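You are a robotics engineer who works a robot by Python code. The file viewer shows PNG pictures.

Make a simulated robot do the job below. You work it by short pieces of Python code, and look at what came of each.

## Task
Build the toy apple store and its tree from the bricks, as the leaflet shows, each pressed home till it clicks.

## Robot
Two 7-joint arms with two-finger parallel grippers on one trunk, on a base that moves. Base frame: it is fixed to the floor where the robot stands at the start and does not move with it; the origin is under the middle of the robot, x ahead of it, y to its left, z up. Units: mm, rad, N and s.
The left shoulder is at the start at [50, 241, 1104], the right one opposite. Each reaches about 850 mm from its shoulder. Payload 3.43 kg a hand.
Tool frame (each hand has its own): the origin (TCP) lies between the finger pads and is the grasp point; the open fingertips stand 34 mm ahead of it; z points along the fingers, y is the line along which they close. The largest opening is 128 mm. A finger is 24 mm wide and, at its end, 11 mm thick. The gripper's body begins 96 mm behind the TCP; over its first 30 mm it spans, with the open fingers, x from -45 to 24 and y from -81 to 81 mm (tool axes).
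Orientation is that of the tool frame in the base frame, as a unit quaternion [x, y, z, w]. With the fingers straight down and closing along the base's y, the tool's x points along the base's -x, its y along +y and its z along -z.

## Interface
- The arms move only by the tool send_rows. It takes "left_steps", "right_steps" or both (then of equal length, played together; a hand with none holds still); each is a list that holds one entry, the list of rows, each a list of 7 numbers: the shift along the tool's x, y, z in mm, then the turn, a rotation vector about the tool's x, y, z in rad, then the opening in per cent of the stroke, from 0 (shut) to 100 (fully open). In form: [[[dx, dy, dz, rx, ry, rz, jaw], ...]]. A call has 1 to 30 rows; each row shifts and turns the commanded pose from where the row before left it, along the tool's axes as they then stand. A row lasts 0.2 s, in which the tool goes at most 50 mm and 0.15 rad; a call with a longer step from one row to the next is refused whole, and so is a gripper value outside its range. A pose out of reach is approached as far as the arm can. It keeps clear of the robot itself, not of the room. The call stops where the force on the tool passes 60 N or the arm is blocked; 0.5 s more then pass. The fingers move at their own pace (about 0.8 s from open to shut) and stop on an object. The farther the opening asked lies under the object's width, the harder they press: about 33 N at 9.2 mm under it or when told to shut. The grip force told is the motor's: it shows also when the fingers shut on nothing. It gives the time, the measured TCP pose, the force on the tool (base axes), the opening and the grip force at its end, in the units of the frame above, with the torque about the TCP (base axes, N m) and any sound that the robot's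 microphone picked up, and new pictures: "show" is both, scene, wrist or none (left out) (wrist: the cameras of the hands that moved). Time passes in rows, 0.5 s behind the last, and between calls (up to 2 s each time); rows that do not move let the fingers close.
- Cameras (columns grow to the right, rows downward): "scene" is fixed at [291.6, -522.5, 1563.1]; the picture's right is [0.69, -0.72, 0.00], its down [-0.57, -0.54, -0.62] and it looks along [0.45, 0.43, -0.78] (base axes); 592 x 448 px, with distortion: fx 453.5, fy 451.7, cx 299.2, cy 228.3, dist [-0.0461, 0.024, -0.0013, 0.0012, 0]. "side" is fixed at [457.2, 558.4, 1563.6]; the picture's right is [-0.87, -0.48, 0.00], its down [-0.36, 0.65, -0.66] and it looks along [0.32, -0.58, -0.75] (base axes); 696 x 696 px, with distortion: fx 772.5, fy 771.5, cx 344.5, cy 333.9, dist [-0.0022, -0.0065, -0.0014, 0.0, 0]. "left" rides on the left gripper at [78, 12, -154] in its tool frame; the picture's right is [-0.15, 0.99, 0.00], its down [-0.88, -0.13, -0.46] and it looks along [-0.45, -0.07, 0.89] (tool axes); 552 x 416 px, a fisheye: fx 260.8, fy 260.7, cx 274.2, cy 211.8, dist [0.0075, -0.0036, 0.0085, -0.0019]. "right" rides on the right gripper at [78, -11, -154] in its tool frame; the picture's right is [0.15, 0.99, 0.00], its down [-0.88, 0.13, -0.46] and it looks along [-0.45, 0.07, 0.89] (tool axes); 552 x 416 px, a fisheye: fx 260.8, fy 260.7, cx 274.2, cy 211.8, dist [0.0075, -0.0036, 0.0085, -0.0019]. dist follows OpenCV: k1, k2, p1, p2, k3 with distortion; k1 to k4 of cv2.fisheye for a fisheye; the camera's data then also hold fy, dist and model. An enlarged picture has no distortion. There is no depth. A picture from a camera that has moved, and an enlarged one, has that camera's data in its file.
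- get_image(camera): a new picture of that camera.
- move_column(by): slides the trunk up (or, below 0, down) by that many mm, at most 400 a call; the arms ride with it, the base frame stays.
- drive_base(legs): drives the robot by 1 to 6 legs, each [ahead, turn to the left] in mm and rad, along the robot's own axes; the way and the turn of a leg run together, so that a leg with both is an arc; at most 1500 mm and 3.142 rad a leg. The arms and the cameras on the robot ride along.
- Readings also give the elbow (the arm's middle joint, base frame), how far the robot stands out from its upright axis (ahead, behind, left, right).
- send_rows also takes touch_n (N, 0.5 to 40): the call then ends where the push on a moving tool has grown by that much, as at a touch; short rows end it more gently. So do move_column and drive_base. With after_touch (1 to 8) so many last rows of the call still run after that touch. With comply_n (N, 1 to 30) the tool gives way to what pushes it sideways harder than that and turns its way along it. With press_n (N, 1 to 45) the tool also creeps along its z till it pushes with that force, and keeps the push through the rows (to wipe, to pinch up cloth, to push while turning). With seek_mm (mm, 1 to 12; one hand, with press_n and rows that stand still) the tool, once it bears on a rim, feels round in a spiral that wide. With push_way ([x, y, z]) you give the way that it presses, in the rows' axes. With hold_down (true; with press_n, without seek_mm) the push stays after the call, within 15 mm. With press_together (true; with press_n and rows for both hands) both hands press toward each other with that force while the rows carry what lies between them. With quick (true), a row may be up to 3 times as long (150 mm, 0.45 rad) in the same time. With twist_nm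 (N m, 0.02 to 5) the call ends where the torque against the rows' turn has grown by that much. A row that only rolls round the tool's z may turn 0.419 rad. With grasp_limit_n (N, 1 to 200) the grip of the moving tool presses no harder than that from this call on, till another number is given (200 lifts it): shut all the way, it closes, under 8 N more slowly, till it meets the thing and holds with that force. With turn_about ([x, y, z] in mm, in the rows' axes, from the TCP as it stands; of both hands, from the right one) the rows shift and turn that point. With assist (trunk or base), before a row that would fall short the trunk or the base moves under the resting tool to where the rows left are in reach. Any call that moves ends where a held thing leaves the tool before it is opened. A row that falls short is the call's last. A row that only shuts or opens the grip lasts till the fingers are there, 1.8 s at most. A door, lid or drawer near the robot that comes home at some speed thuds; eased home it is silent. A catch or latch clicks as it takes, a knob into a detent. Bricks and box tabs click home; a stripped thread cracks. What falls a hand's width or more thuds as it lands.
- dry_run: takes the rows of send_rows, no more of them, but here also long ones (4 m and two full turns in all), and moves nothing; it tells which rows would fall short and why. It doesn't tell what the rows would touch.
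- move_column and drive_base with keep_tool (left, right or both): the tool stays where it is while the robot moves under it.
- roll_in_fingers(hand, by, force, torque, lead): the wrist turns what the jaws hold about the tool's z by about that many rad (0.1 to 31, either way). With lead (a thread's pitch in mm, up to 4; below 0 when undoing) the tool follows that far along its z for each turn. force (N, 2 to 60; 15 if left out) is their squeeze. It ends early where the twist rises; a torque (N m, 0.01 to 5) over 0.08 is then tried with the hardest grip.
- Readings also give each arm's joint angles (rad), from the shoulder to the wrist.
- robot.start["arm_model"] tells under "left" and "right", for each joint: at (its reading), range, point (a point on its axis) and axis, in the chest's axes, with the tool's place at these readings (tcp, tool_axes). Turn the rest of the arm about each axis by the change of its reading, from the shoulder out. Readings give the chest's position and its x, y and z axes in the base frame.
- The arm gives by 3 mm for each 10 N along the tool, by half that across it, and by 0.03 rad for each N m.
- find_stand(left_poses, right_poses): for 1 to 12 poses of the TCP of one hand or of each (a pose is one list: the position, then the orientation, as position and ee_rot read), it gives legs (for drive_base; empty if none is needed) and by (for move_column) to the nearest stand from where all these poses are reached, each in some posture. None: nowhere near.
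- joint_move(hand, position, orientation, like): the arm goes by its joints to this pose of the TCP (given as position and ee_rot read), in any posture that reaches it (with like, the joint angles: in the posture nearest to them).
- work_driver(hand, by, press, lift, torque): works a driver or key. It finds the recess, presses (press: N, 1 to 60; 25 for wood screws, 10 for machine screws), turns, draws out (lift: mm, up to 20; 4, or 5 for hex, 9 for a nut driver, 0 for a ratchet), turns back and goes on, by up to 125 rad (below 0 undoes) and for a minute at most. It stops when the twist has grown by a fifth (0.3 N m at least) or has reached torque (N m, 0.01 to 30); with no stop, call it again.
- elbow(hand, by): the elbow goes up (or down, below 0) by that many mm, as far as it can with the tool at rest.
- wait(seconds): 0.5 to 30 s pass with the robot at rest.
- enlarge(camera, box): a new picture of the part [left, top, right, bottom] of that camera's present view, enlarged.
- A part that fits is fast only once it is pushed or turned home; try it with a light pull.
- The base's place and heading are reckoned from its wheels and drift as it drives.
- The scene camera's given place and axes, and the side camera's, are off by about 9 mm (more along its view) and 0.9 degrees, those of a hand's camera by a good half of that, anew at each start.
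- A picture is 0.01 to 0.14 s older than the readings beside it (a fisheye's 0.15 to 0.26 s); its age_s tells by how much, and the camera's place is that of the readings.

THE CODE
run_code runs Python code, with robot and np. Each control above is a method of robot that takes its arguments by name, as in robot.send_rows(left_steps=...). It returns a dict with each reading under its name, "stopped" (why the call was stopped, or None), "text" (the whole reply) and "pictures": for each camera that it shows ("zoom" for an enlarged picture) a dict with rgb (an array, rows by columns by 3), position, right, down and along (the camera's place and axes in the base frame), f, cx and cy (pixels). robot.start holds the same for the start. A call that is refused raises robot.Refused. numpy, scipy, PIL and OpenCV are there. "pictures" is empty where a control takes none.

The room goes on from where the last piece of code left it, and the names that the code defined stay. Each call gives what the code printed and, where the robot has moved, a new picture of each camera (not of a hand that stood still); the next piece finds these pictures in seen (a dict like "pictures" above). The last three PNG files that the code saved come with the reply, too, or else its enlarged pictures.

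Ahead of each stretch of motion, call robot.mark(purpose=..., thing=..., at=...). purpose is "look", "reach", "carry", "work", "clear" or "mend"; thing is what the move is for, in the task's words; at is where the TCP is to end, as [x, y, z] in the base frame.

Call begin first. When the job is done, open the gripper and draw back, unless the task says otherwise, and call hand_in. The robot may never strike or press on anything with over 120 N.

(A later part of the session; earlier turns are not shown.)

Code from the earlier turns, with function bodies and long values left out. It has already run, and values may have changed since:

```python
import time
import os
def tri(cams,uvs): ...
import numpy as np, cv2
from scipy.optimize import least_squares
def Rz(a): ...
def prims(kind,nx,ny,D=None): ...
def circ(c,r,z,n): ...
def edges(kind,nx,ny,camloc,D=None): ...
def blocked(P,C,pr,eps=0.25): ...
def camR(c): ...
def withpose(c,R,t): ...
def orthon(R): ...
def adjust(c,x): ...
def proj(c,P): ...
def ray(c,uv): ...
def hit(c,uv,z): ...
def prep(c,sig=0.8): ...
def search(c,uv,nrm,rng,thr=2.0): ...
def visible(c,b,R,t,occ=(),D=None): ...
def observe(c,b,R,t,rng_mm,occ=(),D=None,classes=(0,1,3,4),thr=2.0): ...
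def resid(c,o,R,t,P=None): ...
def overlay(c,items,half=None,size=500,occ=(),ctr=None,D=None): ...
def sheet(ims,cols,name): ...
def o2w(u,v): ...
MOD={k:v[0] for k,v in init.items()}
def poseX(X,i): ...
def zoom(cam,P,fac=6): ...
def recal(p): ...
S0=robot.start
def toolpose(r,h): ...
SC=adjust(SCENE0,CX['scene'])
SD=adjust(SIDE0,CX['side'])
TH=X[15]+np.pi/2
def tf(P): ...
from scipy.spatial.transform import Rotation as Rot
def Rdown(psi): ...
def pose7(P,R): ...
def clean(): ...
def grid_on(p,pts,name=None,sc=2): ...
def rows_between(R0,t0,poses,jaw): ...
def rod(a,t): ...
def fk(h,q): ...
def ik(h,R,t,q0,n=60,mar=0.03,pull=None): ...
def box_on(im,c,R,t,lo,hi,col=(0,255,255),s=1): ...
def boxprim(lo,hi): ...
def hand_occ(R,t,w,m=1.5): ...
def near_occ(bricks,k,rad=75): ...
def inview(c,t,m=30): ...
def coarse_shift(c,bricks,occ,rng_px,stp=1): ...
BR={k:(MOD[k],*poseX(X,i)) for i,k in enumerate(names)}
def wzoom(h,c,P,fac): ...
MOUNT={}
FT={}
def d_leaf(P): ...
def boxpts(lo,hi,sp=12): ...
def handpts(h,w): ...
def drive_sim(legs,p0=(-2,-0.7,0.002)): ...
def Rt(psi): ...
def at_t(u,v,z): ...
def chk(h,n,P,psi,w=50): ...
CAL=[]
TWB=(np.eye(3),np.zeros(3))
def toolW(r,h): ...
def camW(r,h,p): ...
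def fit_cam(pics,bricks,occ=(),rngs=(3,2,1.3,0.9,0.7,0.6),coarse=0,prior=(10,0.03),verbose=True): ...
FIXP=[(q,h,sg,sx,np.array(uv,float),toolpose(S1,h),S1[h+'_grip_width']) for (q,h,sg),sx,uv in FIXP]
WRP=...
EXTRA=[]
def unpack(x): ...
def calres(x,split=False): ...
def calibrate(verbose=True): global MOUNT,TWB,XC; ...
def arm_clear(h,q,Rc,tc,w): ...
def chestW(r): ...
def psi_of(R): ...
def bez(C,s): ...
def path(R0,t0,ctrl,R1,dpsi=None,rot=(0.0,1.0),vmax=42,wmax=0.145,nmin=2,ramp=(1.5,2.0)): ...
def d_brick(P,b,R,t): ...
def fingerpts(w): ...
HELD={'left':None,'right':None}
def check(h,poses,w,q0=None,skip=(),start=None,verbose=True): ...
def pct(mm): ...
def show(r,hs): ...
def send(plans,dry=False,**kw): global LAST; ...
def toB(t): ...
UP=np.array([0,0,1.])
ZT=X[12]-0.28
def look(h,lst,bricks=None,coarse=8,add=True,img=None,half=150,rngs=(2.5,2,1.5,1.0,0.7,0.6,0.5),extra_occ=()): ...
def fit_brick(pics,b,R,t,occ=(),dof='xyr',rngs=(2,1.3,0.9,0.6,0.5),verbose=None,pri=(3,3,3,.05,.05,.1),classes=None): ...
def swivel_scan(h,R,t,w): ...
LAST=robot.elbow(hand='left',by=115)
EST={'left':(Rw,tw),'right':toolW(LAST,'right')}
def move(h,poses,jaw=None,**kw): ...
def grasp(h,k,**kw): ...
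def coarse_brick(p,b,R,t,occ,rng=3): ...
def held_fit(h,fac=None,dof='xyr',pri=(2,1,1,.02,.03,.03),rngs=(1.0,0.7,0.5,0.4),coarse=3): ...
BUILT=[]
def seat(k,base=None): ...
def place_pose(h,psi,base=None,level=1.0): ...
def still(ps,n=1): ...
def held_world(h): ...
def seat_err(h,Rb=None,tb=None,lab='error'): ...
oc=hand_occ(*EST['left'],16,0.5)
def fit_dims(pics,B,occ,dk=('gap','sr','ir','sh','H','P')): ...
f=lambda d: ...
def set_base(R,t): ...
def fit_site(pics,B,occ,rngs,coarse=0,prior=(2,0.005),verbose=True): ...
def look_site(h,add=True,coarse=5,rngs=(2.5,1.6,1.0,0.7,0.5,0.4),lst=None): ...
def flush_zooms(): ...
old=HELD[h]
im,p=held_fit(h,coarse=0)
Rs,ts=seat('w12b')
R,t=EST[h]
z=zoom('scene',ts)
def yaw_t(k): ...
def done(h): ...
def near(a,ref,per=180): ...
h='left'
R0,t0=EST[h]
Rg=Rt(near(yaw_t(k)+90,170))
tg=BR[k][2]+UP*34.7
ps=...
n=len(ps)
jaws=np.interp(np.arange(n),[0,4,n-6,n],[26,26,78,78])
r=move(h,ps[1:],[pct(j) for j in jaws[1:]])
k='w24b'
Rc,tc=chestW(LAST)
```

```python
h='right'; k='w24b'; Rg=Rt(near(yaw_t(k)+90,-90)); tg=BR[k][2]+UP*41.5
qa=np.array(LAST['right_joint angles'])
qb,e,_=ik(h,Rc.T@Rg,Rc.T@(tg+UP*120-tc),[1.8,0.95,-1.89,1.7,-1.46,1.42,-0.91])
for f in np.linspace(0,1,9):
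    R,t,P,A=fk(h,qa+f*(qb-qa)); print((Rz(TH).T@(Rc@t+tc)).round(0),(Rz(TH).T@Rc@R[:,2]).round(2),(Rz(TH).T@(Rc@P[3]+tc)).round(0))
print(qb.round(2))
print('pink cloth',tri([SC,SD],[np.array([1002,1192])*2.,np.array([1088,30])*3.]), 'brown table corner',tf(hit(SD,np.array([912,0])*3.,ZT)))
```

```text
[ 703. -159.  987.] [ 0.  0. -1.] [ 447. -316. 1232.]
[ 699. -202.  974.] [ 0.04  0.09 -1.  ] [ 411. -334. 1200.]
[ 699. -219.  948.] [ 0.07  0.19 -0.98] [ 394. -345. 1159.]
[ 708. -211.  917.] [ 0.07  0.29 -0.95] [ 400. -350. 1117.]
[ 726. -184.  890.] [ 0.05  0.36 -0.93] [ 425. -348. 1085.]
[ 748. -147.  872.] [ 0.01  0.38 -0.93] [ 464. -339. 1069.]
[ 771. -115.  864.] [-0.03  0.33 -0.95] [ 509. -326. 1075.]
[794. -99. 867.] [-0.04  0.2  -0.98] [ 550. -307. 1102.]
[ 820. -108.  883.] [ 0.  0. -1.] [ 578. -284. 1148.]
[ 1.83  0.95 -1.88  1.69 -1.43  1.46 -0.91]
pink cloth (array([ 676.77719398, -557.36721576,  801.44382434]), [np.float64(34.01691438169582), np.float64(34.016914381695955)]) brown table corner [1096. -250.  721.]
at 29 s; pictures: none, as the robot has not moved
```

```python
robot.mark(purpose='reach',thing='white 2x4 brick',at=toB(tg))
RB=TWB[0].T@Rg
LAST=robot.joint_move(hand='right',position=toB(tg+UP*120),orientation=[float(a) for a in Rot.from_matrix(RB).as_quat()],like=[float(a) for a in qb]); show(LAST,['right','left'])
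def look_pick(h,k,coarse=5,add=True,refit=True):
    R,t=toolW(LAST,h); tb=BR[k][2]
    c=camW(LAST,h,S0['pictures'][h])
    # the brick itself, and its neighbours that the camera sees best
    cand=[]
    for j,(b,Rb,tj) in BR.items():
        if j==k or j in BUILT or b[1]==1 or any(x and x[0]==j for x in HELD.values()): continue
        u,v=proj(c,tj); d=np.linalg.norm(tj-tb)
        if 40<u<512 and 25<v<255 and d>70: cand.append((d,j))
    cand.sort(); lst=[(k,2.0),(k,5 if MOD[k][1]<=2 else 4)]+[(j,3.5) for d,j in cand[:3]]
    loose=[j for j in BR if j not in BUILT]
    Rw,tw,PP,occ=look(h,lst,bricks=loose,coarse=coarse,add=add,rngs=(2.5,1.6,1.0,0.7,0.5),extra_occ=[(prims(*MOD[j])[:1],*BR[j][1:]) for j in BUILT]); EST[h]=(Rw,tw)
    if refit and k not in [x[0] for x in HELD.values() if x]:
        fit_brick(PP[1:2],*BR[k],occ,dof='xy' if MOD[k][1]==1 else 'xyr',verbose=k,rngs=(1.0,0.6,0.5))
    print(h,'at',(Rz(TH).T@tw).round(2),k,'in tool',(Rw.T@(BR[k][2]-tw)).round(2))
    return PP,occ
PP,occ=look_pick('right','w24b')
calibrate()
sheet([overlay(PP[0],[v for v in BR.values() if inview(PP[0],v[2])],half=170,size=700,occ=occ,ctr=BR['w24b'][2])],1,'a.png')
```

```text
right T [ 819.7 -109.7  882.8] psi -87.8 tilt [0.0001 0.0015] F [0.0, -0.3, -0.2] M [0.01, 0.03, 0.0] w 128.0 0.0 q [ 1.79  0.96 -1.81  1.69 -1.45  1.49 -0.92] elb [419.2, -494.6, 1140.6]
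left T [925.2 600.7 816.5] psi 168.6 tilt [ 0.0014 -0.001 ] F [0.3, -0.3, 0.4] M [-0.01, 0.05, 0.01] w 77.7 0.1 q [ 1.74  0.76 -2.11  1.03 -1.24  1.28  0.01] elb [835.7, 333.7, 1126.7]
t 33.7 stopped None chest [395.1, 43.8, 1102.2] {}
coarse [-0.9  2.8] 1.44
fit_cam n 4227 med px 0.30 inl 0.85 dx [0.82 3.16 0.47] [-0.003   0.0006  0.0005]
right vision - reading [-0.36  2.77  0.73] [-0.003  -0.0007  0.0005]
w24b n 243 med 0.085 inl 0.94 shift(T) [ 0.04 -0.1   0.  ] [ 0.      0.     -0.0003]
right at [ 819.33 -106.97  883.5 ] w24b in tool [ -1.23   0.57 162.34]
TWB0 [-0.34  1.79  1.56] [0.0001 0.0003 0.0014] TWB1 [0.73 1.82 1.21] [ 0.0011 -0.     -0.0073] finger [11.54 34.    0.77]
left [  85.52    9.34 -156.59] [-0.002  -0.0051 -0.0059]
right [  83.32   -9.18 -153.43] [-0.0051 -0.0021  0.0084]
[[ 1.4 -0.3  0.6  0.7  0.4 -0.3]
 [-0.3 -1.1  1.1  0.5 -0.5  0.6]
 [ 0.4  0.2  0.5  0.2  1.7  1.9]
 [-1.2 -0.4 -0.2 -0.2 -1.3 -0.2]
 [ 0.3  2.1 -0.6  0.  -0.1 -1. ]
 [-3.2  1.4  0.8  0.2  0.1 -0.1]
 [ 0.9 -0.6 -0.8 -0.3  0.6  0.5]
 [ 1.   4.5  0.3 -0.5  0.1  0.2]]
rms [1.0, 0.86, 0.9, 0] []
at 34 s; pictures: scene, right, side, a.png
```

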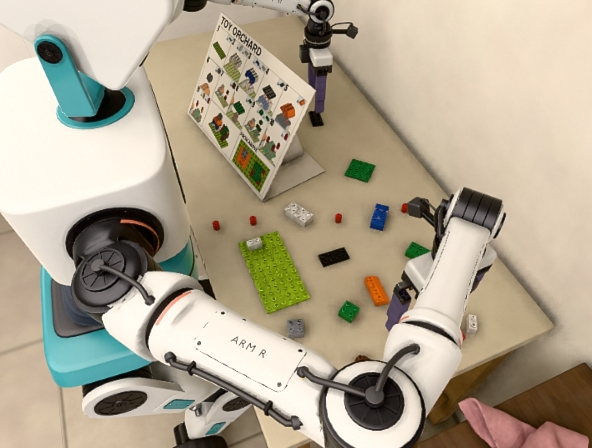

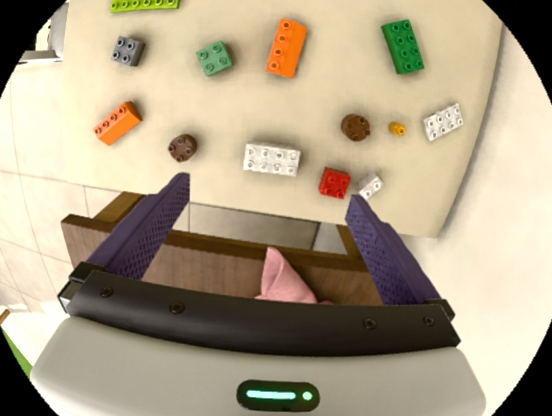

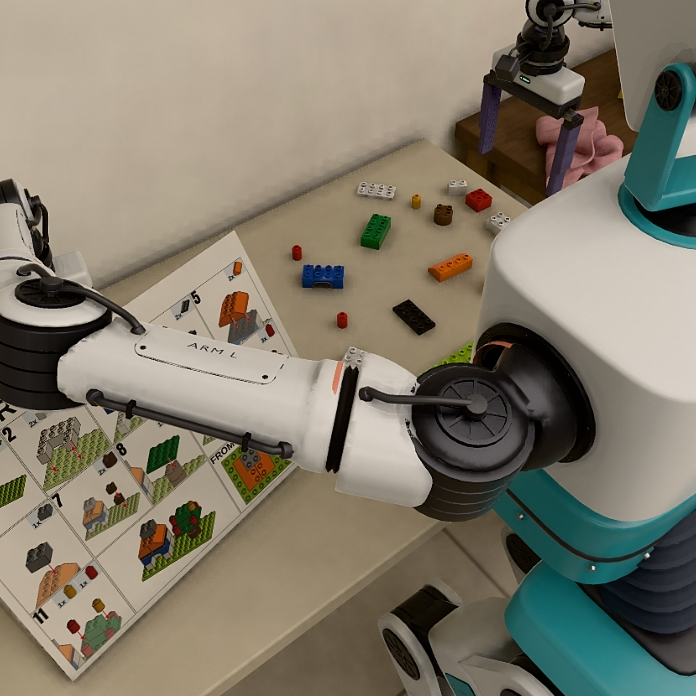

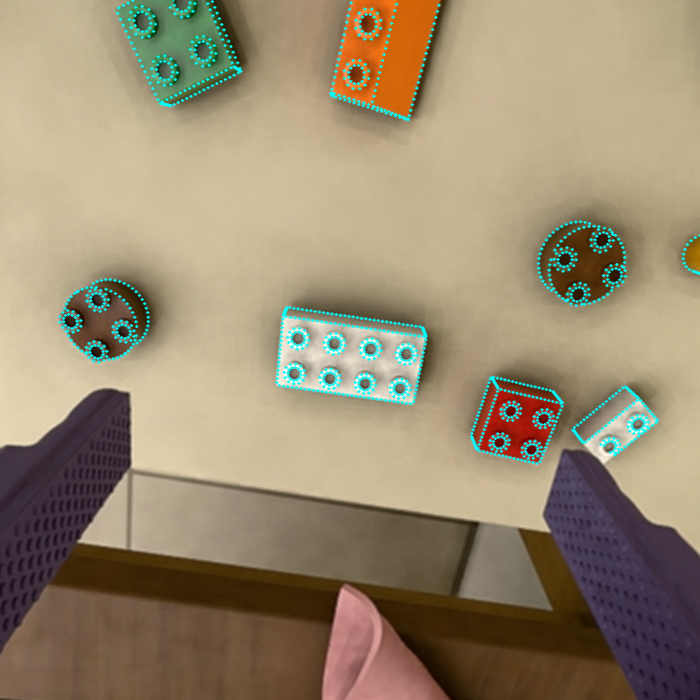

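```python
def calres(x,split=False):
    T,M=unpack(x); a,zt,dw=x[24:27]; r1=[];r2=[];r3=[]
    for h,R,t,Rc,tc,s in CAL:
        Rw=T[s][0]@R; tw=T[s][0]@t+T[s][1]
        Rv=Rc@M[h][0].T; tv=tc-Rv@M[h][1]
        r1.append(np.r_[(tv-tw)/1.0,Rot.from_matrix(Rv@Rw.T).as_rotvec()/0.0025])
    for q,h,sg,sx,uv,(R,t),w in FIXP:
        P=T[1][0]@(R@[sx*a,sg*(w/2+dw),zt]+t)+T[1][1]; r2.append((proj(q,P)-uv)/q['f']*np.linalg.norm(P-q['position'])/1.2)
    for h,sg,sx,uv in WRP:
        c=withpose(FT[h,sg],*M[h]); P=np.array([sx*a,sg*(64+dw),zt]); r3.append((proj(c,P)-np.array(uv)/1.3)/c['f']*210/0.3)
    r4=[((M[h][0]@p+M[h][1])[ax]-val)/sg for h,p,ax,val,sg in EXTRA]
    if split: return np.array(r1),np.array(r2),np.array(r3),np.array(r4)
    pri=np.r_[x[:6]/[4,4,4,.002,.002,.005],x[6:12]/[10,10,4,.002,.002,.03],x[12:24]/np.array([5,5,5,.01,.01,.01]*2),(x[24:27]-[11.5,34,0])/[1,0.05,0.7]]
    return np.concatenate([np.ravel(r1),np.ravel(r2),np.ravel(r3),r4,pri])
def recalibrate(verbose=False):
    """new mounts; what was measured with the cameras stays as measured"""
    old=dict(MOUNT); calibrate(verbose)
    for h in EST:
        Rd=old[h][0]@MOUNT[h][0].T; td=old[h][1]-Rd@MOUNT[h][1]   # new tool in old tool
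        R,t=EST[h]; EST[h]=(R@Rd,t+R@td)
        if HELD[h]: k,Rh,th=HELD[h]; HELD[h]=(k,Rd.T@Rh,Rd.T@(th-td))
def descend(h,k,Rg,tg,w,vmax=30):
    R0,t0=EST[h]; dz=t0[2]-tg[2]
    ps=still(path(R0,t0,[tg+UP*dz*0.6,tg+UP*dz*0.3,tg],Rg,vmax=vmax,ramp=(1,3),rot=(0,0.7)),1)
    c=check(h,ps,w,start=EST[h]); assert c['fing']>2.0 and c['arm']>15 and c['ik']<1
    return move(h,ps,pct(w))
def grip(h,k,**kw):
    R,t=EST[h]; r=move(h,[(R,t)],0.,**kw)
    HELD[h]=(k,R.T@BR[k][1],R.T@(BR[k][2]-t))
    PP,occ=look_pick(h,k,coarse=0,refit=False); R,t=EST[h]
    HELD[h]=(k,R.T@BR[k][1],R.T@(BR[k][2]-t)); return r
def look_pick(h,k,coarse=5,add=True,refit=True):
    R,t=toolW(LAST,h); tb=BR[k][2]
    c=camW(LAST,h,S0['pictures'][h]); cand=[]
    for j,(b,Rb,tj) in BR.items():
        if j==k or j in BUILT or any(x and x[0]==j for x in HELD.values()): continue
        u,v=proj(c,tj); d=np.linalg.norm(tj-tb)
        if 40<u<512 and 20<v<265 and d>60 and not(abs(u-276)<75 and v>175): cand.append((d+(90 if b[1]==1 else 0),j))
    cand.sort(); lst=[(k,2.0),(k,5 if MOD[k][1]<=2 else 4)]+[(j,3.5) for d,j in cand[:4]]
    loose=[j for j in BR if j not in BUILT]
    Rw,tw,PP,occ=look(h,lst,bricks=loose,coarse=coarse,add=add,rngs=(2.5,1.6,1.0,0.7,0.5),extra_occ=[(prims(*MOD[j])[:1],*BR[j][1:]) for j in BUILT]); EST[h]=(Rw,tw)
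    if refit and k not in [x[0] for x in HELD.values() if x]:
        fit_brick(PP[1:2],*BR[k],occ,dof='xy' if MOD[k][1]==1 else 'xyr',verbose=k,rngs=(1.0,0.6,0.5))
    print(h,'at',(Rz(TH).T@tw).round(2),k,'in tool',(Rw.T@(BR[k][2]-tw)).round(2),[j for d,j in cand[:4]])
    return PP,occ
recalibrate()
h='right'; k='w24b'; tg=BR[k][2]+UP*42.0
robot.mark(purpose='reach',thing='white 2x4 brick',at=toB(tg))
r=descend(h,k,Rg,tg,78)
PP,occ=look_pick(h,k,coarse=0); e=EST[h][0].T@(BR[k][2]-EST[h][1])
assert abs(e[0])<3 and abs(e[1])<2.5 and 40<e[2]<44, e
r=grip(h,k)
im,p=held_fit(h); sheet([im],1,'a.png')
```

```text
right rows 8 ik err 0.0 leaflet: hand 367 arm 429 fingers (7.2, 'w24b', 5) held (999, '') end q [ 1.57  0.91 -1.9   1.63 -1.59  1.24 -0.9 ] elbow z 1097
right T [ 820.4 -108.6  761.3] psi -88.2 tilt [-0.0057  0.0021] F [-0.4, 0.5, 0.3] M [-0.01, -0.01, 0.0] w 77.7 0.0 q [ 1.54  0.92 -1.88  1.62 -1.61  1.25 -0.9 ] elb [432.7, -491.9, 1094.6]
t 35.4 stopped None chest [395.0, 43.3, 1104.2] {"right joints allow a turn about the tool's z of": [3.84, -2.094]}
fit_cam n 2165 med px 0.30 inl 0.85 dx [-1.48 -0.22  2.08] [-0.0024 -0.0043  0.0002]
right vision - reading [-0.5  -0.86  2.17] [-0.0005 -0.0049  0.0002]
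w24b n 340 med 0.044 inl 0.99 shift(T) [ 0.04 -0.04  0.  ] [ 0.      0.     -0.0009]
right at [ 819.87 -109.42  763.45] w24b in tool [ 1.03  0.19 42.29] ['red22', 'br1', 'br2', 'or1']
right T [ 820.2 -108.5  761.3] psi -88.2 tilt [-0.0029  0.0015] F [-0.7, -0.1, 0.3] M [-0.01, 0.0, 0.03] w 62.5 33.4 q [ 1.54  0.92 -1.88  1.62 -1.61  1.24 -0.9 ] elb [432.7, -491.9, 1094.6]
t 36.5 stopped None chest [395.0, 43.3, 1104.2] {'left_mean force': [-0.04, 0.13, 0.15], 'right_mean force': [-0.02, 0.18, 0.33], "right joints allow a turn about the tool's z of": [3.84, -2.094]}
fit_cam n 1581 med px 0.32 inl 0.79 dx [-0.8   0.52  0.93] [-0.003  -0.0017  0.0003]
right vision - reading [-0.49 -0.16  1.14] [-0.0021 -0.0028  0.0003]
right at [ 819.75 -108.68  762.41] w24b in tool [ 0.31  0.26 41.25] ['red22', 'br1', 'br2', 'or1']
held n 334 med 0.045 inl 0.96 shift(T) [0.02 0.   0.  ] [ 0.      0.     -0.0005]
  (6 dof) n 334 med 0.042 inl 0.96 shift(T) [-0.   -0.03 -0.04] [-0.0033  0.0015 -0.0007]
in tool [ 0.26 -0.09 41.25] z axis [-1.8e-03 -6.0e-04 -1.0e+00] yaw -90.06
at 37 s; pictures: scene, right, side, a.png
```

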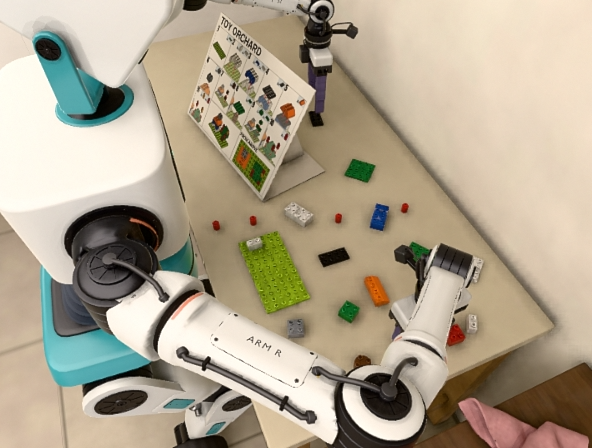

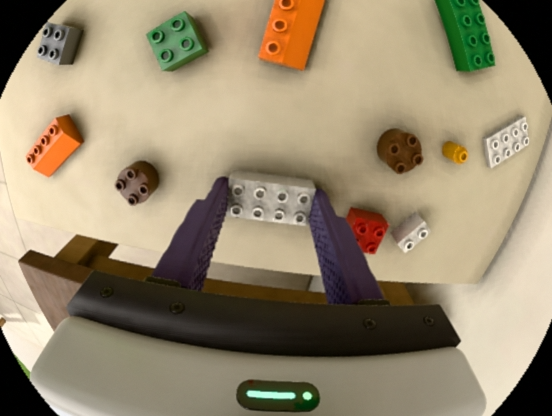

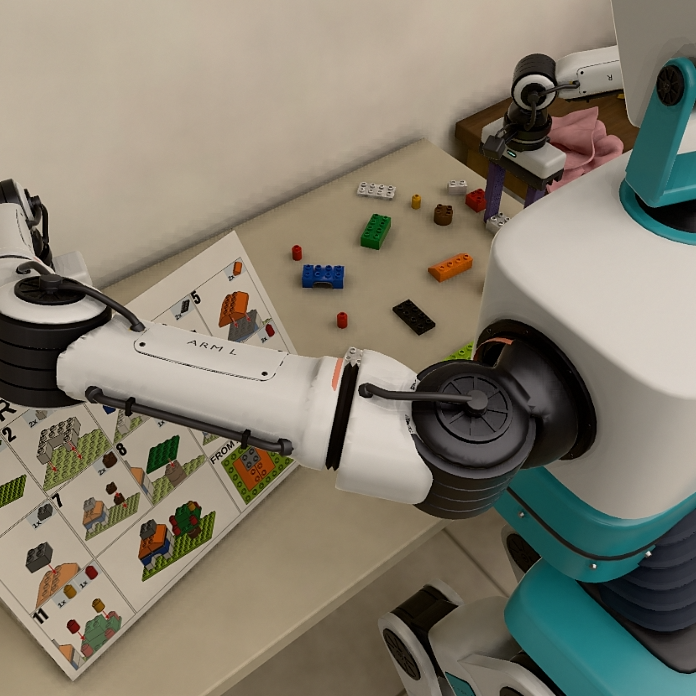

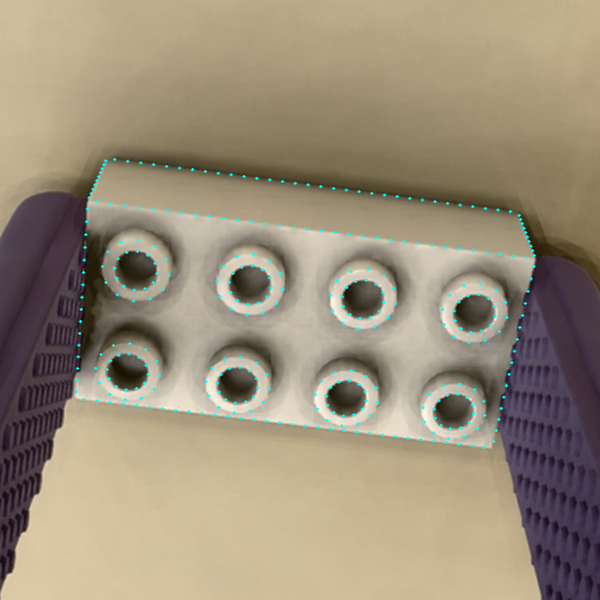

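```python
LABEL={'w12b':'white 1x2 brick','w12a':'white 1x2 brick','w24a':'white 2x4 brick','w24b':'white 2x4 brick','arch':'blue arch','bk1':'black 2x4 plate','bk2':'black 2x4 plate','or1':'orange roof slope','or2':'orange roof slope','grey':'grey 2x2 brick','br1':'brown round brick','br2':'brown round brick','g44':'green 4x4 plate','g24':'green 2x4 brick','g22':'green 2x2 brick','r1':'red apple','r2':'red apple','r3':'red apple','r4':'red apple','yel':'yellow apple'}
def clean():
    for f in os.listdir('.'):
        if f.endswith('zoom.png'): os.remove(f)
def vt(u,v,z=0): return Rz(TH)@np.array([u,v,z],float)
def carry(h,psi,bias=(0,0),hover=12,lift=90,drop=70,mid=None,dpsi=None,go=True,rot=(0.1,0.88)):
    k=HELD[h][0]; Rp,tp=place_pose(h,psi); R0,t0=EST[h]; te=tp+vt(*bias,hover)
    if dpsi is None: dpsi=psi-near(psi_of(R0),PSI[h],360)
    ctrl=[t0+UP*lift*0.7,t0+UP*lift]+(mid or [])+[te+UP*drop,te+UP*drop*0.7,te]
    ps=still(path(R0,t0,ctrl,Rp,dpsi=dpsi,rot=rot,ramp=(2,3.5)),1)
    w=LAST[h+'_grip_width']+1
    c=check(h,ps,w,start=EST[h]); ok=send({h:(ps,0.,EST[h])},dry=True)
    if not go: print([(Rz(TH).T@p[1]).round(0).tolist() for p in ps]); return
    assert ok and c['arm']>18 and c['hand']>20 and c['held']>3 and c['fing']>3
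    robot.mark(purpose='carry',thing=LABEL[k],at=toB(tp))
    r=move(h,ps); PSI[h]=psi; return r
def measure(h,coarse=5,refit=True,img=True):
    PP,occ=look_site(h,coarse=coarse); ims=[]
    if refit:
        im,p=held_fit(h,coarse=0,dof='xy' if MOD[HELD[h][0]][2]==1 else 'xyr'); ims.append(im)
    e=seat_err(h)
    k=HELD[h][0]
    ims.append(overlay(PP[0],[BR[j] for j in ['base']+BUILT[-4:]],half=75,size=600,occ=occ+[(prims(*MOD[j]),*BR[j][1:]) for j in BUILT],ctr=seat(k)[1]))
    sheet(ims,2,'a.png'); return e
def lineup(h,z=6.0,bias=(0,0)):
    Rp,tp=place_pose(h,PSI[h]); R0,t0=EST[h]; te=tp+vt(*bias,z)
    mid=te.copy(); mid[2]=(t0[2]+te[2])/2
    ps=still(path(R0,t0,[mid,te],Rp,vmax=6,ramp=(1,2)),1)
    robot.mark(purpose='carry',thing=LABEL[HELD[h][0]],at=toB(tp))
    return move(h,ps)
def press(h,F,depth=None,step=1.2):
    Rp,tp=place_pose(h,PSI[h]); R0,t0=EST[h]
    depth=depth or (t0[2]-tp[2])+F*0.36+2
    n=min(30,int(np.ceil(depth/step))); 
    ps=[(R0,t0+(tp-t0)*[1,1,0]*min(1,i/1.0)-UP*depth*i/n) for i in range(1,n+1)]
    robot.mark(purpose='work',thing=LABEL[HELD[h][0]],at=toB(tp))
    return move(h,ps,touch_n=F)
PSI={'left':168.,'right':-88.}
EXTRA.append(('right',MOUNT['right'][0].T@(HELD['right'][2]-MOUNT['right'][1]),1,0.,0.2))
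h='right'
r=carry(h,-180,bias=(6,0))
e=measure(h)
```

```text
right rows 18 ik err 0.0 leaflet: hand 106 arm 176 fingers (10.0, 'w12b', 16) held (6.5, 'w12b', 15) end q [ 1.54  0.19 -1.85  1.99 -1.71  1.32  1.8 ] elbow z 1091
dry: every row is in reach
right T [652.  203.  782.8] psi -179.8 tilt [0.0018 0.0006] F [-0.8, -0.2, 0.3] M [0.01, -0.02, 0.03] w 62.5 33.2 q [ 1.58  0.19 -1.87  2.   -1.69  1.29  1.8 ] elb [606.9, -357.1, 1100.0]
t 40.4 stopped None chest [395.3, 44.2, 1104.8] {"right joints allow a turn about the tool's z of": [1.222, -4.712]}
site: build n 1743 med 0.27 | loose n 570 med 0.27 px | build moved [-0.    0.81] 0.0003
right at [650.68 202.45 782.45] vision - reading [-1.28 -0.51 -0.38] [-0.0005  0.001  -0.0034]
held n 331 med 0.069 inl 0.98 shift(T) [ 0.02 -0.01  0.  ] [0.     0.     0.0004]
  (6 dof) n 331 med 0.065 inl 0.98 shift(T) [0.07 0.01 0.19] [ 0.0012  0.0012 -0.0007]
in tool [ 0.29 -0.07 41.25] z axis [-1.8e-03 -6.0e-04 -1.0e+00] yaw -90.08
error u,v,z [ 6.53 -2.4  13.64] yaw -0.0013 tilt [-0.0023 -0.0002]
at 40 s; pictures: scene, right, side, a.png
```

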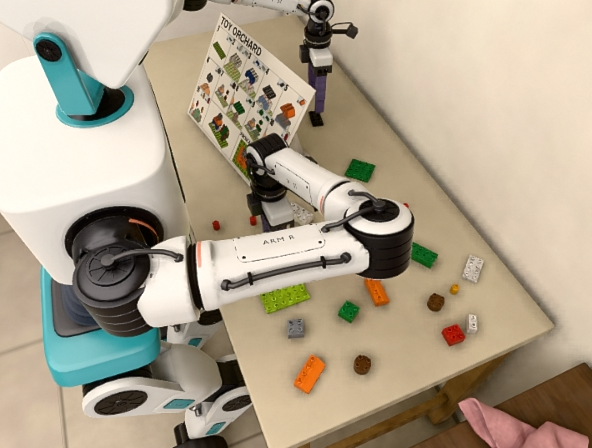

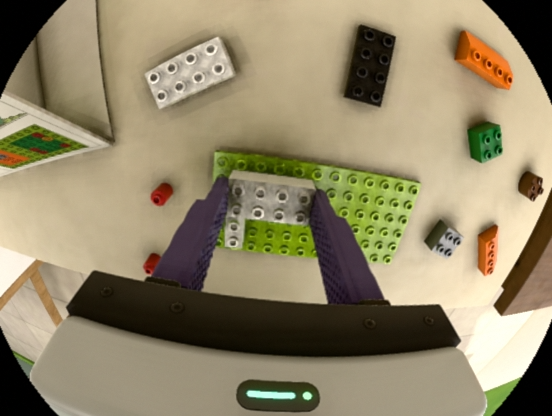

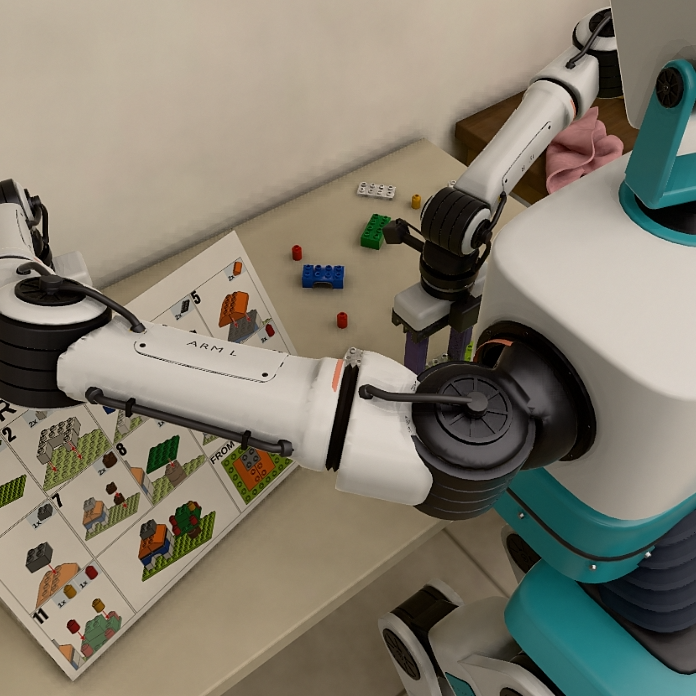

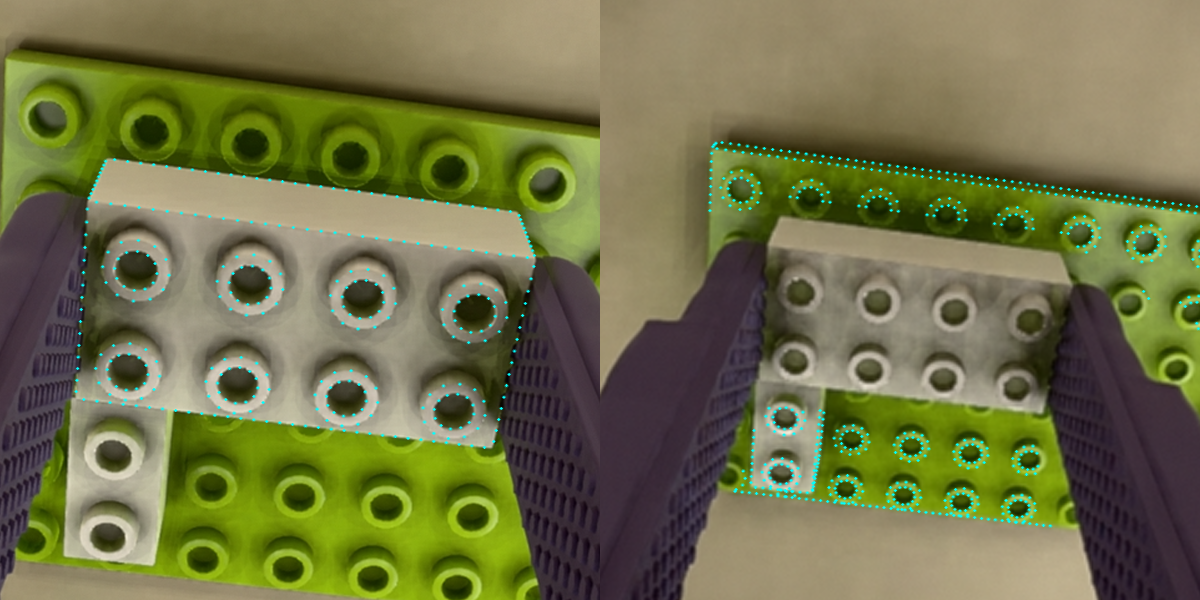

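```python
r=lineup(h,z=6.5,bias=(0.3,0))
e=measure(h,coarse=0,refit=False)
```

```text
right T [646.5 206.5 774.3] psi -179.8 tilt [0.0018 0.0006] F [0.7, 0.0, 0.3] M [0.0, -0.01, 0.01] w 62.5 32.6 q [ 1.56  0.17 -1.88  2.   -1.71  1.28  1.83] elb [606.2, -356.2, 1094.4]
t 41.5 stopped None chest [395.3, 44.1, 1104.8] {"right joints allow a turn about the tool's z of": [1.222, -4.712]}
site: build n 1751 med 0.35 | loose n 523 med 0.27 px | build moved [-0.19 -0.14] 0.0031
right at [645.08 205.44 775.94] vision - reading [-1.43 -1.07  1.59] [ 0.0018  0.004  -0.0022]
error u,v,z [1.15 0.77 7.12] yaw -0.0033 tilt [ 0.0008 -0.0025]
at 42 s; pictures: scene, right, side, a.png
```

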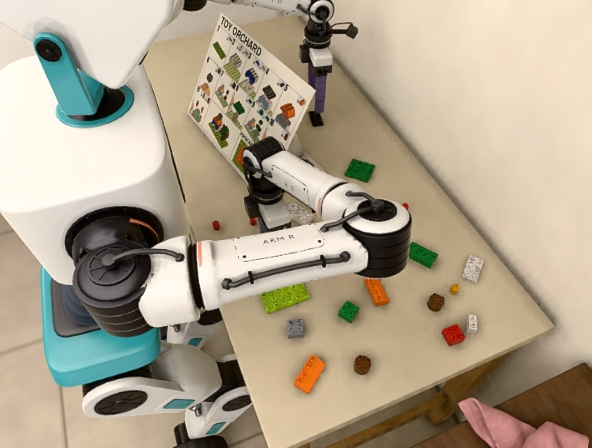

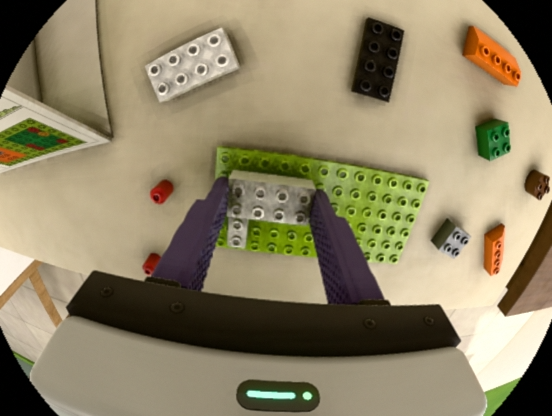

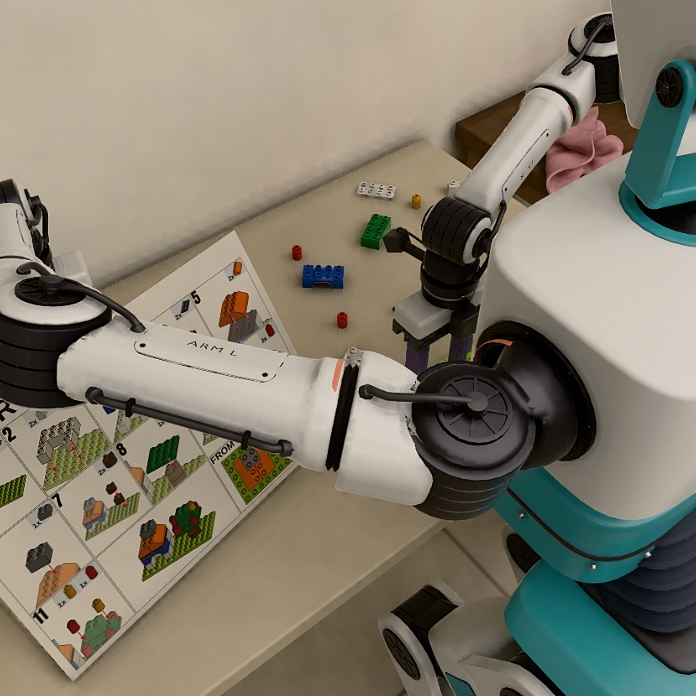

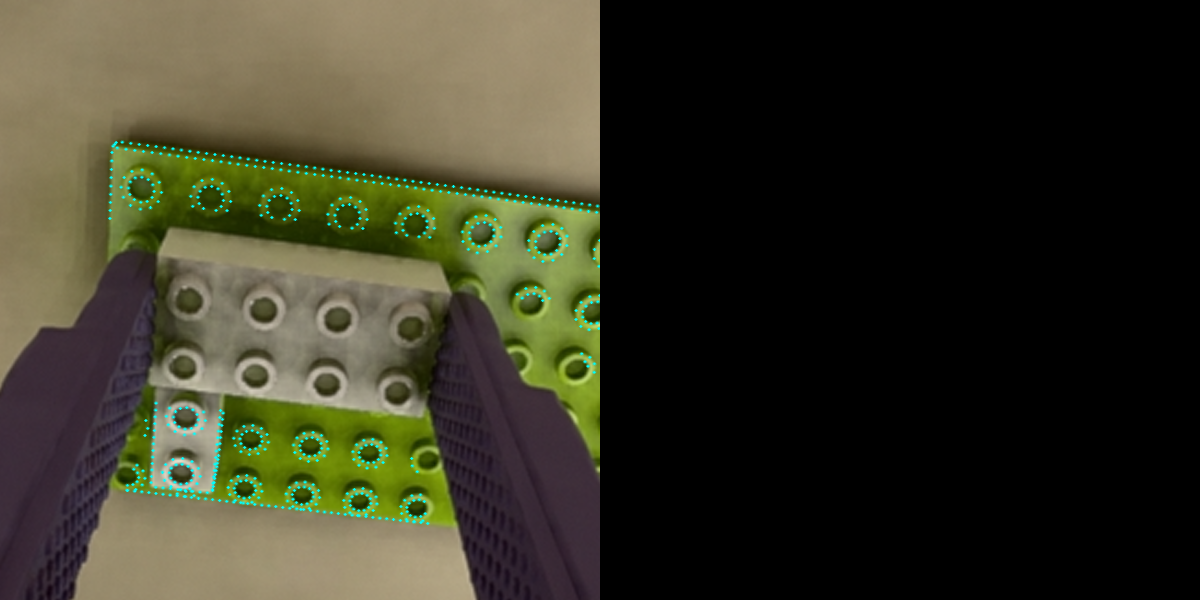

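```python
def look_site(h,add=True,coarse=5,rngs=(2.5,1.6,1.2,1.0,1.0,0.7,0.7,0.5,0.4),lst=None,start=None,pics=None):
    R,t=start or toolW(LAST,h); tip=t+R@[8,0,45]
    Rc,tc=R@MOUNT[h][0],R@MOUNT[h][1]+t; c=withpose(S0['pictures'][h],Rc,tc)
    Rb,tb=BR['base'][1:]
    lst=lst or [(tip,2.0),(tb+Rb@[-48,0,8],3.6),(tb+Rb@[48,0,8],3.6)]
    PP=[withpose(p,Rc,tc) for p in (pics or [wzoom(h,c,P,f) for P,f in lst])]; clean()
    occ=hand_occ(R,t,LAST[h+'_grip_width'],2.5)
    B={k:v for k,v in BR.items() if not any(x and x[0]==k for x in HELD.values())}
    if HELD[h]:
        k,Rh,th=HELD[h]; b=MOD[k]; occ.append((boxprim((-b[1]*8-2,-b[2]*8-2,-1.5),(b[1]*8+2,b[2]*8+2,12 if b[0]=='plate' else 25)),R@Rh,R@th+t))
    Rc,tc,bp=fit_site(PP,B,occ,rngs,coarse); set_base(*bp)
    if add: CAL.append((h,*toolpose(LAST,h),Rc,tc,1))
    Rw=Rc@MOUNT[h][0].T; tw=tc-Rw@MOUNT[h][1]; Rr,tr=toolW(LAST,h)
    print(h,'at',(Rz(TH).T@tw).round(2),'vision - reading',(Rz(TH).T@(tw-tr)).round(2),(Rz(TH).T@Rot.from_matrix(Rw@Rr.T).as_rotvec()).round(4))
    EST[h]=(Rw,tw); return [withpose(p,Rc,tc) for p in PP],occ
CAL.pop(); t1=time.time()
PP,occ=look_site(h,coarse=0,add=False); seat_err(h); print(time.time()-t1)
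PP,occ=look_site(h,coarse=0,start=EST[h],pics=PP,add=False,rngs=(1,0.7,0.7,0.5,0.4)); seat_err(h)
PP,occ=look_site(h,coarse=0,start=EST[h],pics=PP,rngs=(1,0.7,0.7,0.5,0.4)); seat_err(h)
sheet([overlay(q,[BR[j] for j in ['base']+BUILT],half=62,size=750,occ=occ+[(prims(*MOD[j]),*BR[j][1:]) for j in BUILT],ctr=BR['base'][2]+BR['base'][1]@[x,0,8]) for q,x in zip(PP[1:],(-48,48))],2,'a.png')
```

```text
site: build n 2073 med 0.33 | loose n 445 med 0.58 px | build moved [1.32 1.94] -0.0022
right at [646.6  207.27 775.72] vision - reading [0.08 0.76 1.38] [ 0.002   0.0072 -0.0047]
error u,v,z [1.1  0.71 6.91] yaw -0.0035 tilt [ 0.004  -0.0027]
10.977293252944946
site: build n 2168 med 0.26 | loose n 419 med 0.73 px | build moved [ 0.14 -0.07] -0.0027
right at [646.39 207.29 775.65] vision - reading [-0.12  0.78  1.31] [ 0.0005  0.0022 -0.0048]
error u,v,z [0.83 0.78 6.84] yaw -0.0008 tilt [-0.0011 -0.0012]
site: build n 2181 med 0.26 | loose n 415 med 0.55 px | build moved [ 0.06 -0.27] -0.0012
right at [646.5  207.   775.64] vision - reading [-0.02  0.49  1.3 ] [ 0.0005  0.0019 -0.006 ]
error u,v,z [0.83 0.78 6.83] yaw -0.0008 tilt [-0.0013 -0.0012]
at 42 s; pictures: a.png
```

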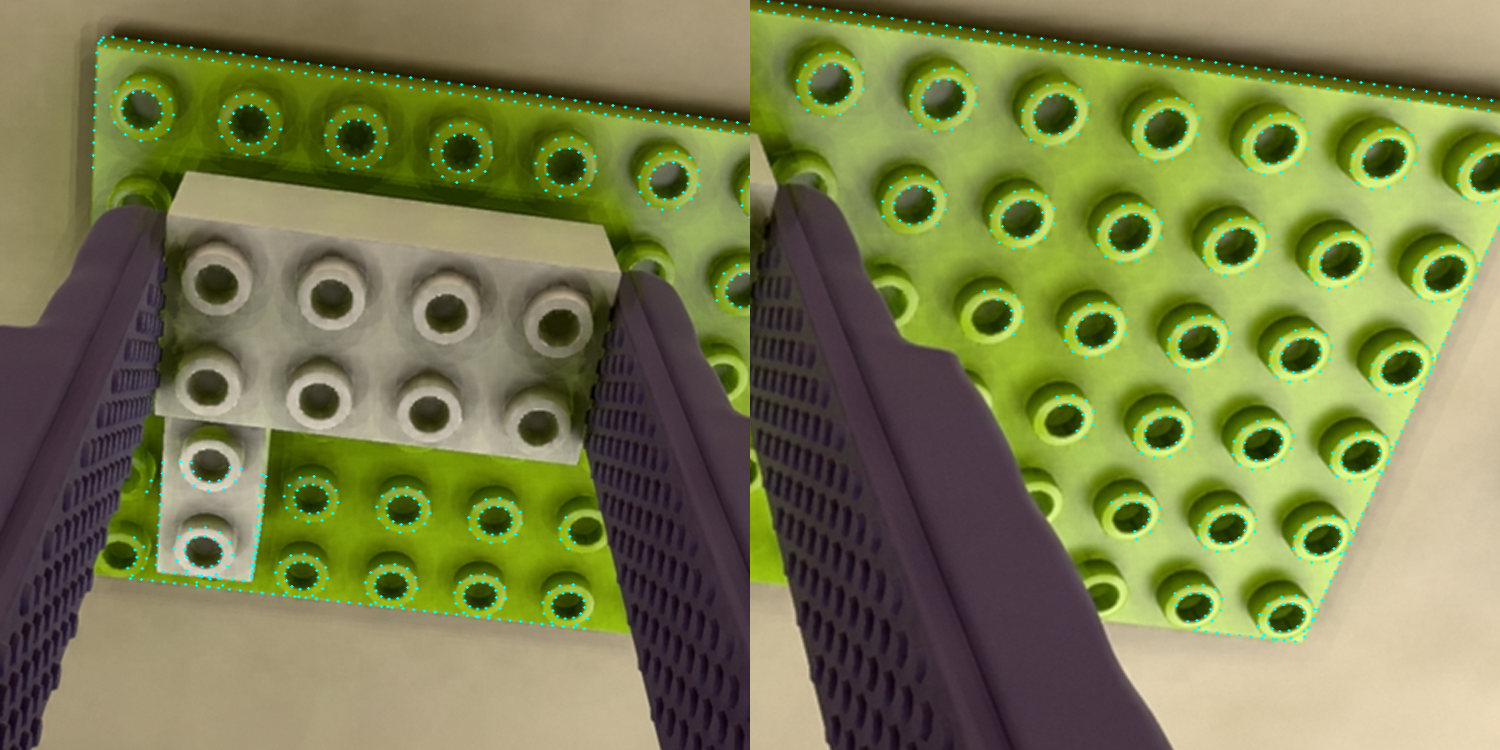

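```python
def look_site(h,add=True,coarse=5,lst=None,start=None,pics=None,absolute=True):
    R,t=start or toolW(LAST,h); tip=t+R@[8,0,45]
    Rc,tc=R@MOUNT[h][0],R@MOUNT[h][1]+t; c=withpose(S0['pictures'][h],Rc,tc)
    Rb,tb=BR['base'][1:]
    lst=lst or [(tip,2.0),(tb+Rb@[-48,0,12],3.4),(tb+Rb@[48,0,12],3.4)]
    PP=[withpose(p,Rc,tc) for p in (pics or [wzoom(h,c,P,f) for P,f in lst])]; clean()
    def occs(R,t,m):
        occ=hand_occ(R,t,LAST[h+'_grip_width'],m)
        if HELD[h]:
            k,Rh,th=HELD[h]; b=MOD[k]; occ.append((boxprim((-b[1]*8-m,-b[2]*8-m,-1.5),(b[1]*8+m,b[2]*8+m,12 if b[0]=='plate' else 25)),R@Rh,R@th+t))
        return occ
    G={k:BR[k] for k in ['base']+BUILT}
    for it,rngs in enumerate([(2.5,1.6,1.2,1.0),(1.0,1.0),(1.0,1.0),(1.0,0.8),(0.8,0.6),(0.5,0.4)]):
        Rc,tc,_=fit_site(PP,G,occs(R,t,2.5 if it==0 else 1.5),rngs,coarse if it==0 else 0,prior=(3,0.01),verbose=it==5)
        PP=[withpose(p,Rc,tc) for p in PP]; R=Rc@MOUNT[h][0].T; t1=tc-R@MOUNT[h][1]; dlast=np.linalg.norm(t1-t); t=t1
    if absolute:
        L={k:v for k,v in BR.items() if k not in G and not any(x and x[0]==k for x in HELD.values())}
        oc=occs(R,t,2.5)+[(prims(*MOD[j])[:1],*BR[j][1:]) for j in BUILT]; sh=[]
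        for k,(b,Rk,tk) in L.items():
            for p in PP[:1]:
                if inview(p,tk,-8) and visible(p,b,Rk,tk,oc)[0].sum()>0.6*visible(p,b,Rk,tk)[0].sum():
                    t2=coarse_brick(p,b,Rk,tk,oc,4); sh.append((k,(Rz(TH).T@(tk-fit_brick([p],b,Rk,t2,oc,dof='xy',rngs=(1,0.6))[1]))[:2].round(1)))
        if sh:
            d=np.median([s[1] for s in sh],0); print('build vs loose',[(k,s.tolist()) for k,s in sh])
            d=vt(*d); set_base(Rb,tb+d); t=t+d; tc=tc+d; PP=[withpose(p,Rc,tc) for p in PP]
    if add: CAL.append((h,*toolpose(LAST,h),Rc,tc,1))
    Rr,tr=toolW(LAST,h)
    print(h,'at',(Rz(TH).T@t).round(2),'last step %.2f'%dlast,'vision - reading',(Rz(TH).T@(t-tr)).round(2),(Rz(TH).T@Rot.from_matrix(R@Rr.T).as_rotvec()).round(4))
    EST[h]=(R,t); return PP,occs(R,t,1.0)
def fit_site(pics,B,occ,rngs,coarse=0,prior=(2,0.005),verbose=True):
    base=pics[0]; x=np.zeros(6)
    for p in pics: prep(p)
    if coarse:
        mm=np.median([np.linalg.norm(t-base['position']) for _,_,t in B.values() if inview(base,t,100)])/base['f']
        d,q=coarse_shift(base,{k:v for k,v in B.items()},list(occ)+[(prims(*MOD[j])[:1]+prims(*MOD[j])[1:2],*BR[j][1:]) for j in BUILT],int(coarse/mm),1)
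        cc=np.array(base['rgb'].shape[1::-1])/2; a,b=ray(base,cc),ray(base,cc+d); x[3:6]=np.cross(b,a)
    PR_={j:(prims(*MOD[j]),*BR[j][1:]) for j in BUILT}
    for rng in rngs:
        cs=[adjust(p,x) for p in pics]; O=[]
        for k,(b,R,t) in B.items():
            vis=None
            for ci,c in enumerate(cs):
                if not inview(c,t,30 if b[1]<12 else 100): continue
                if vis is None:
                    vis,cl=visible(c,b,R,t,list(occ)+[v for j,v in PR_.items() if j!=k and v[2][2]>t[2]-15]); P,T,K=edges(*b,cl); Pw=P@R.T+t; Tw=T@R.T
                mm=np.linalg.norm(t-c['position'])/c['f']
                i=np.where(vis&np.isin(K,(0,1,2,4,6) if rng>1.4 or mm>0.33 else (0,1,2,3,4,6)))[0]
                if len(i)<6: continue
                uv=proj(c,Pw[i]); tg=proj(c,Pw[i]+0.1*Tw[i])-uv; tg/=np.linalg.norm(tg,axis=1,keepdims=True); n=np.stack([-tg[:,1],tg[:,0]],-1)
                off,ok,G=search(c,uv,n,max(1.5,rng/mm))
                if ok.sum()>5: O.append((ci,dict(W=Pw[i][ok],uv=(uv+off[:,None]*n)[ok],n=n[ok],mmpx=mm,w=np.where(K[i][ok]==2,0.5,1.0))))
        def px(x):
            cs=[adjust(p,x) for p in pics]
            return [((proj(cs[ci],o['W'])-o['uv'])*o['n']).sum(1) for ci,o in O]
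        fun=lambda x:np.concatenate([e*o['w']/max(0.45,0.3*rng/o['mmpx']) for e,(ci,o) in zip(px(x),O)]+[x[:3]/prior[0],x[3:6]/prior[1]])
        x=least_squares(fun,x,loss='cauchy',x_scale=[1,1,1,.003,.003,.003]).x
    e=np.abs(np.concatenate(px(x)))
    if verbose: print('site: n %d med %.2f px inl %.2f'%(len(e),np.median(e),(e<0.7).mean()))
    c=adjust(base,x); return camR(c),c['position'],None
CAL.pop(); t1=time.time()
set_base(Rz(0.003)@BR['base'][1],BR['base'][2]-vt(1.3,1.5))
PP,occ=look_site(h,pics=PP); e,yw=seat_err(h); print(time.time()-t1)
assert np.abs(e[:2]-0.8).max()<0.25
r=press(h,30); print(r.get('heard'))
```

```text
site: n 2260 med 0.26 px inl 0.88
build vs loose [('w24a', [-0.1, 0.0]), ('bk1', [0.0, 0.1]), ('r2', [-0.1, -0.1])]
right at [644.96 205.55 775.7 ] last step 0.01 vision - reading [-1.56 -0.97  1.36] [ 0.0008  0.0015 -0.0031]
error u,v,z [0.85 0.79 6.89] yaw -0.0009 tilt [-0.0017 -0.0015]
3.3860960006713867
right T [645.3 205.3 767.8] psi -179.8 tilt [0.0018 0.0006] F [-0.1, 0.2, 1.0] M [-0.07, -0.06, 0.02] w 62.5 32.8 q [ 1.55  0.17 -1.89  1.99 -1.73  1.28  1.83] elb [611.9, -352.1, 1091.8]
t 45.3 stopped stopped in row 16 (right hand): the force on the tool changed by as much as was asked; the commanded pose now lies on the row's line, as far along as the tool got chest [395.3, 44.2, 1104.5] {"right joints allow a turn about the tool's z of": [1.222, -4.712], 'heard': 'click', 'stopped in row 16 (right hand)': "the force on the tool changed by as much as was asked; the commanded pose now lies on the row's line, as far along as the tool got"}
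click
at 45 s; pictures: scene, right, side
```

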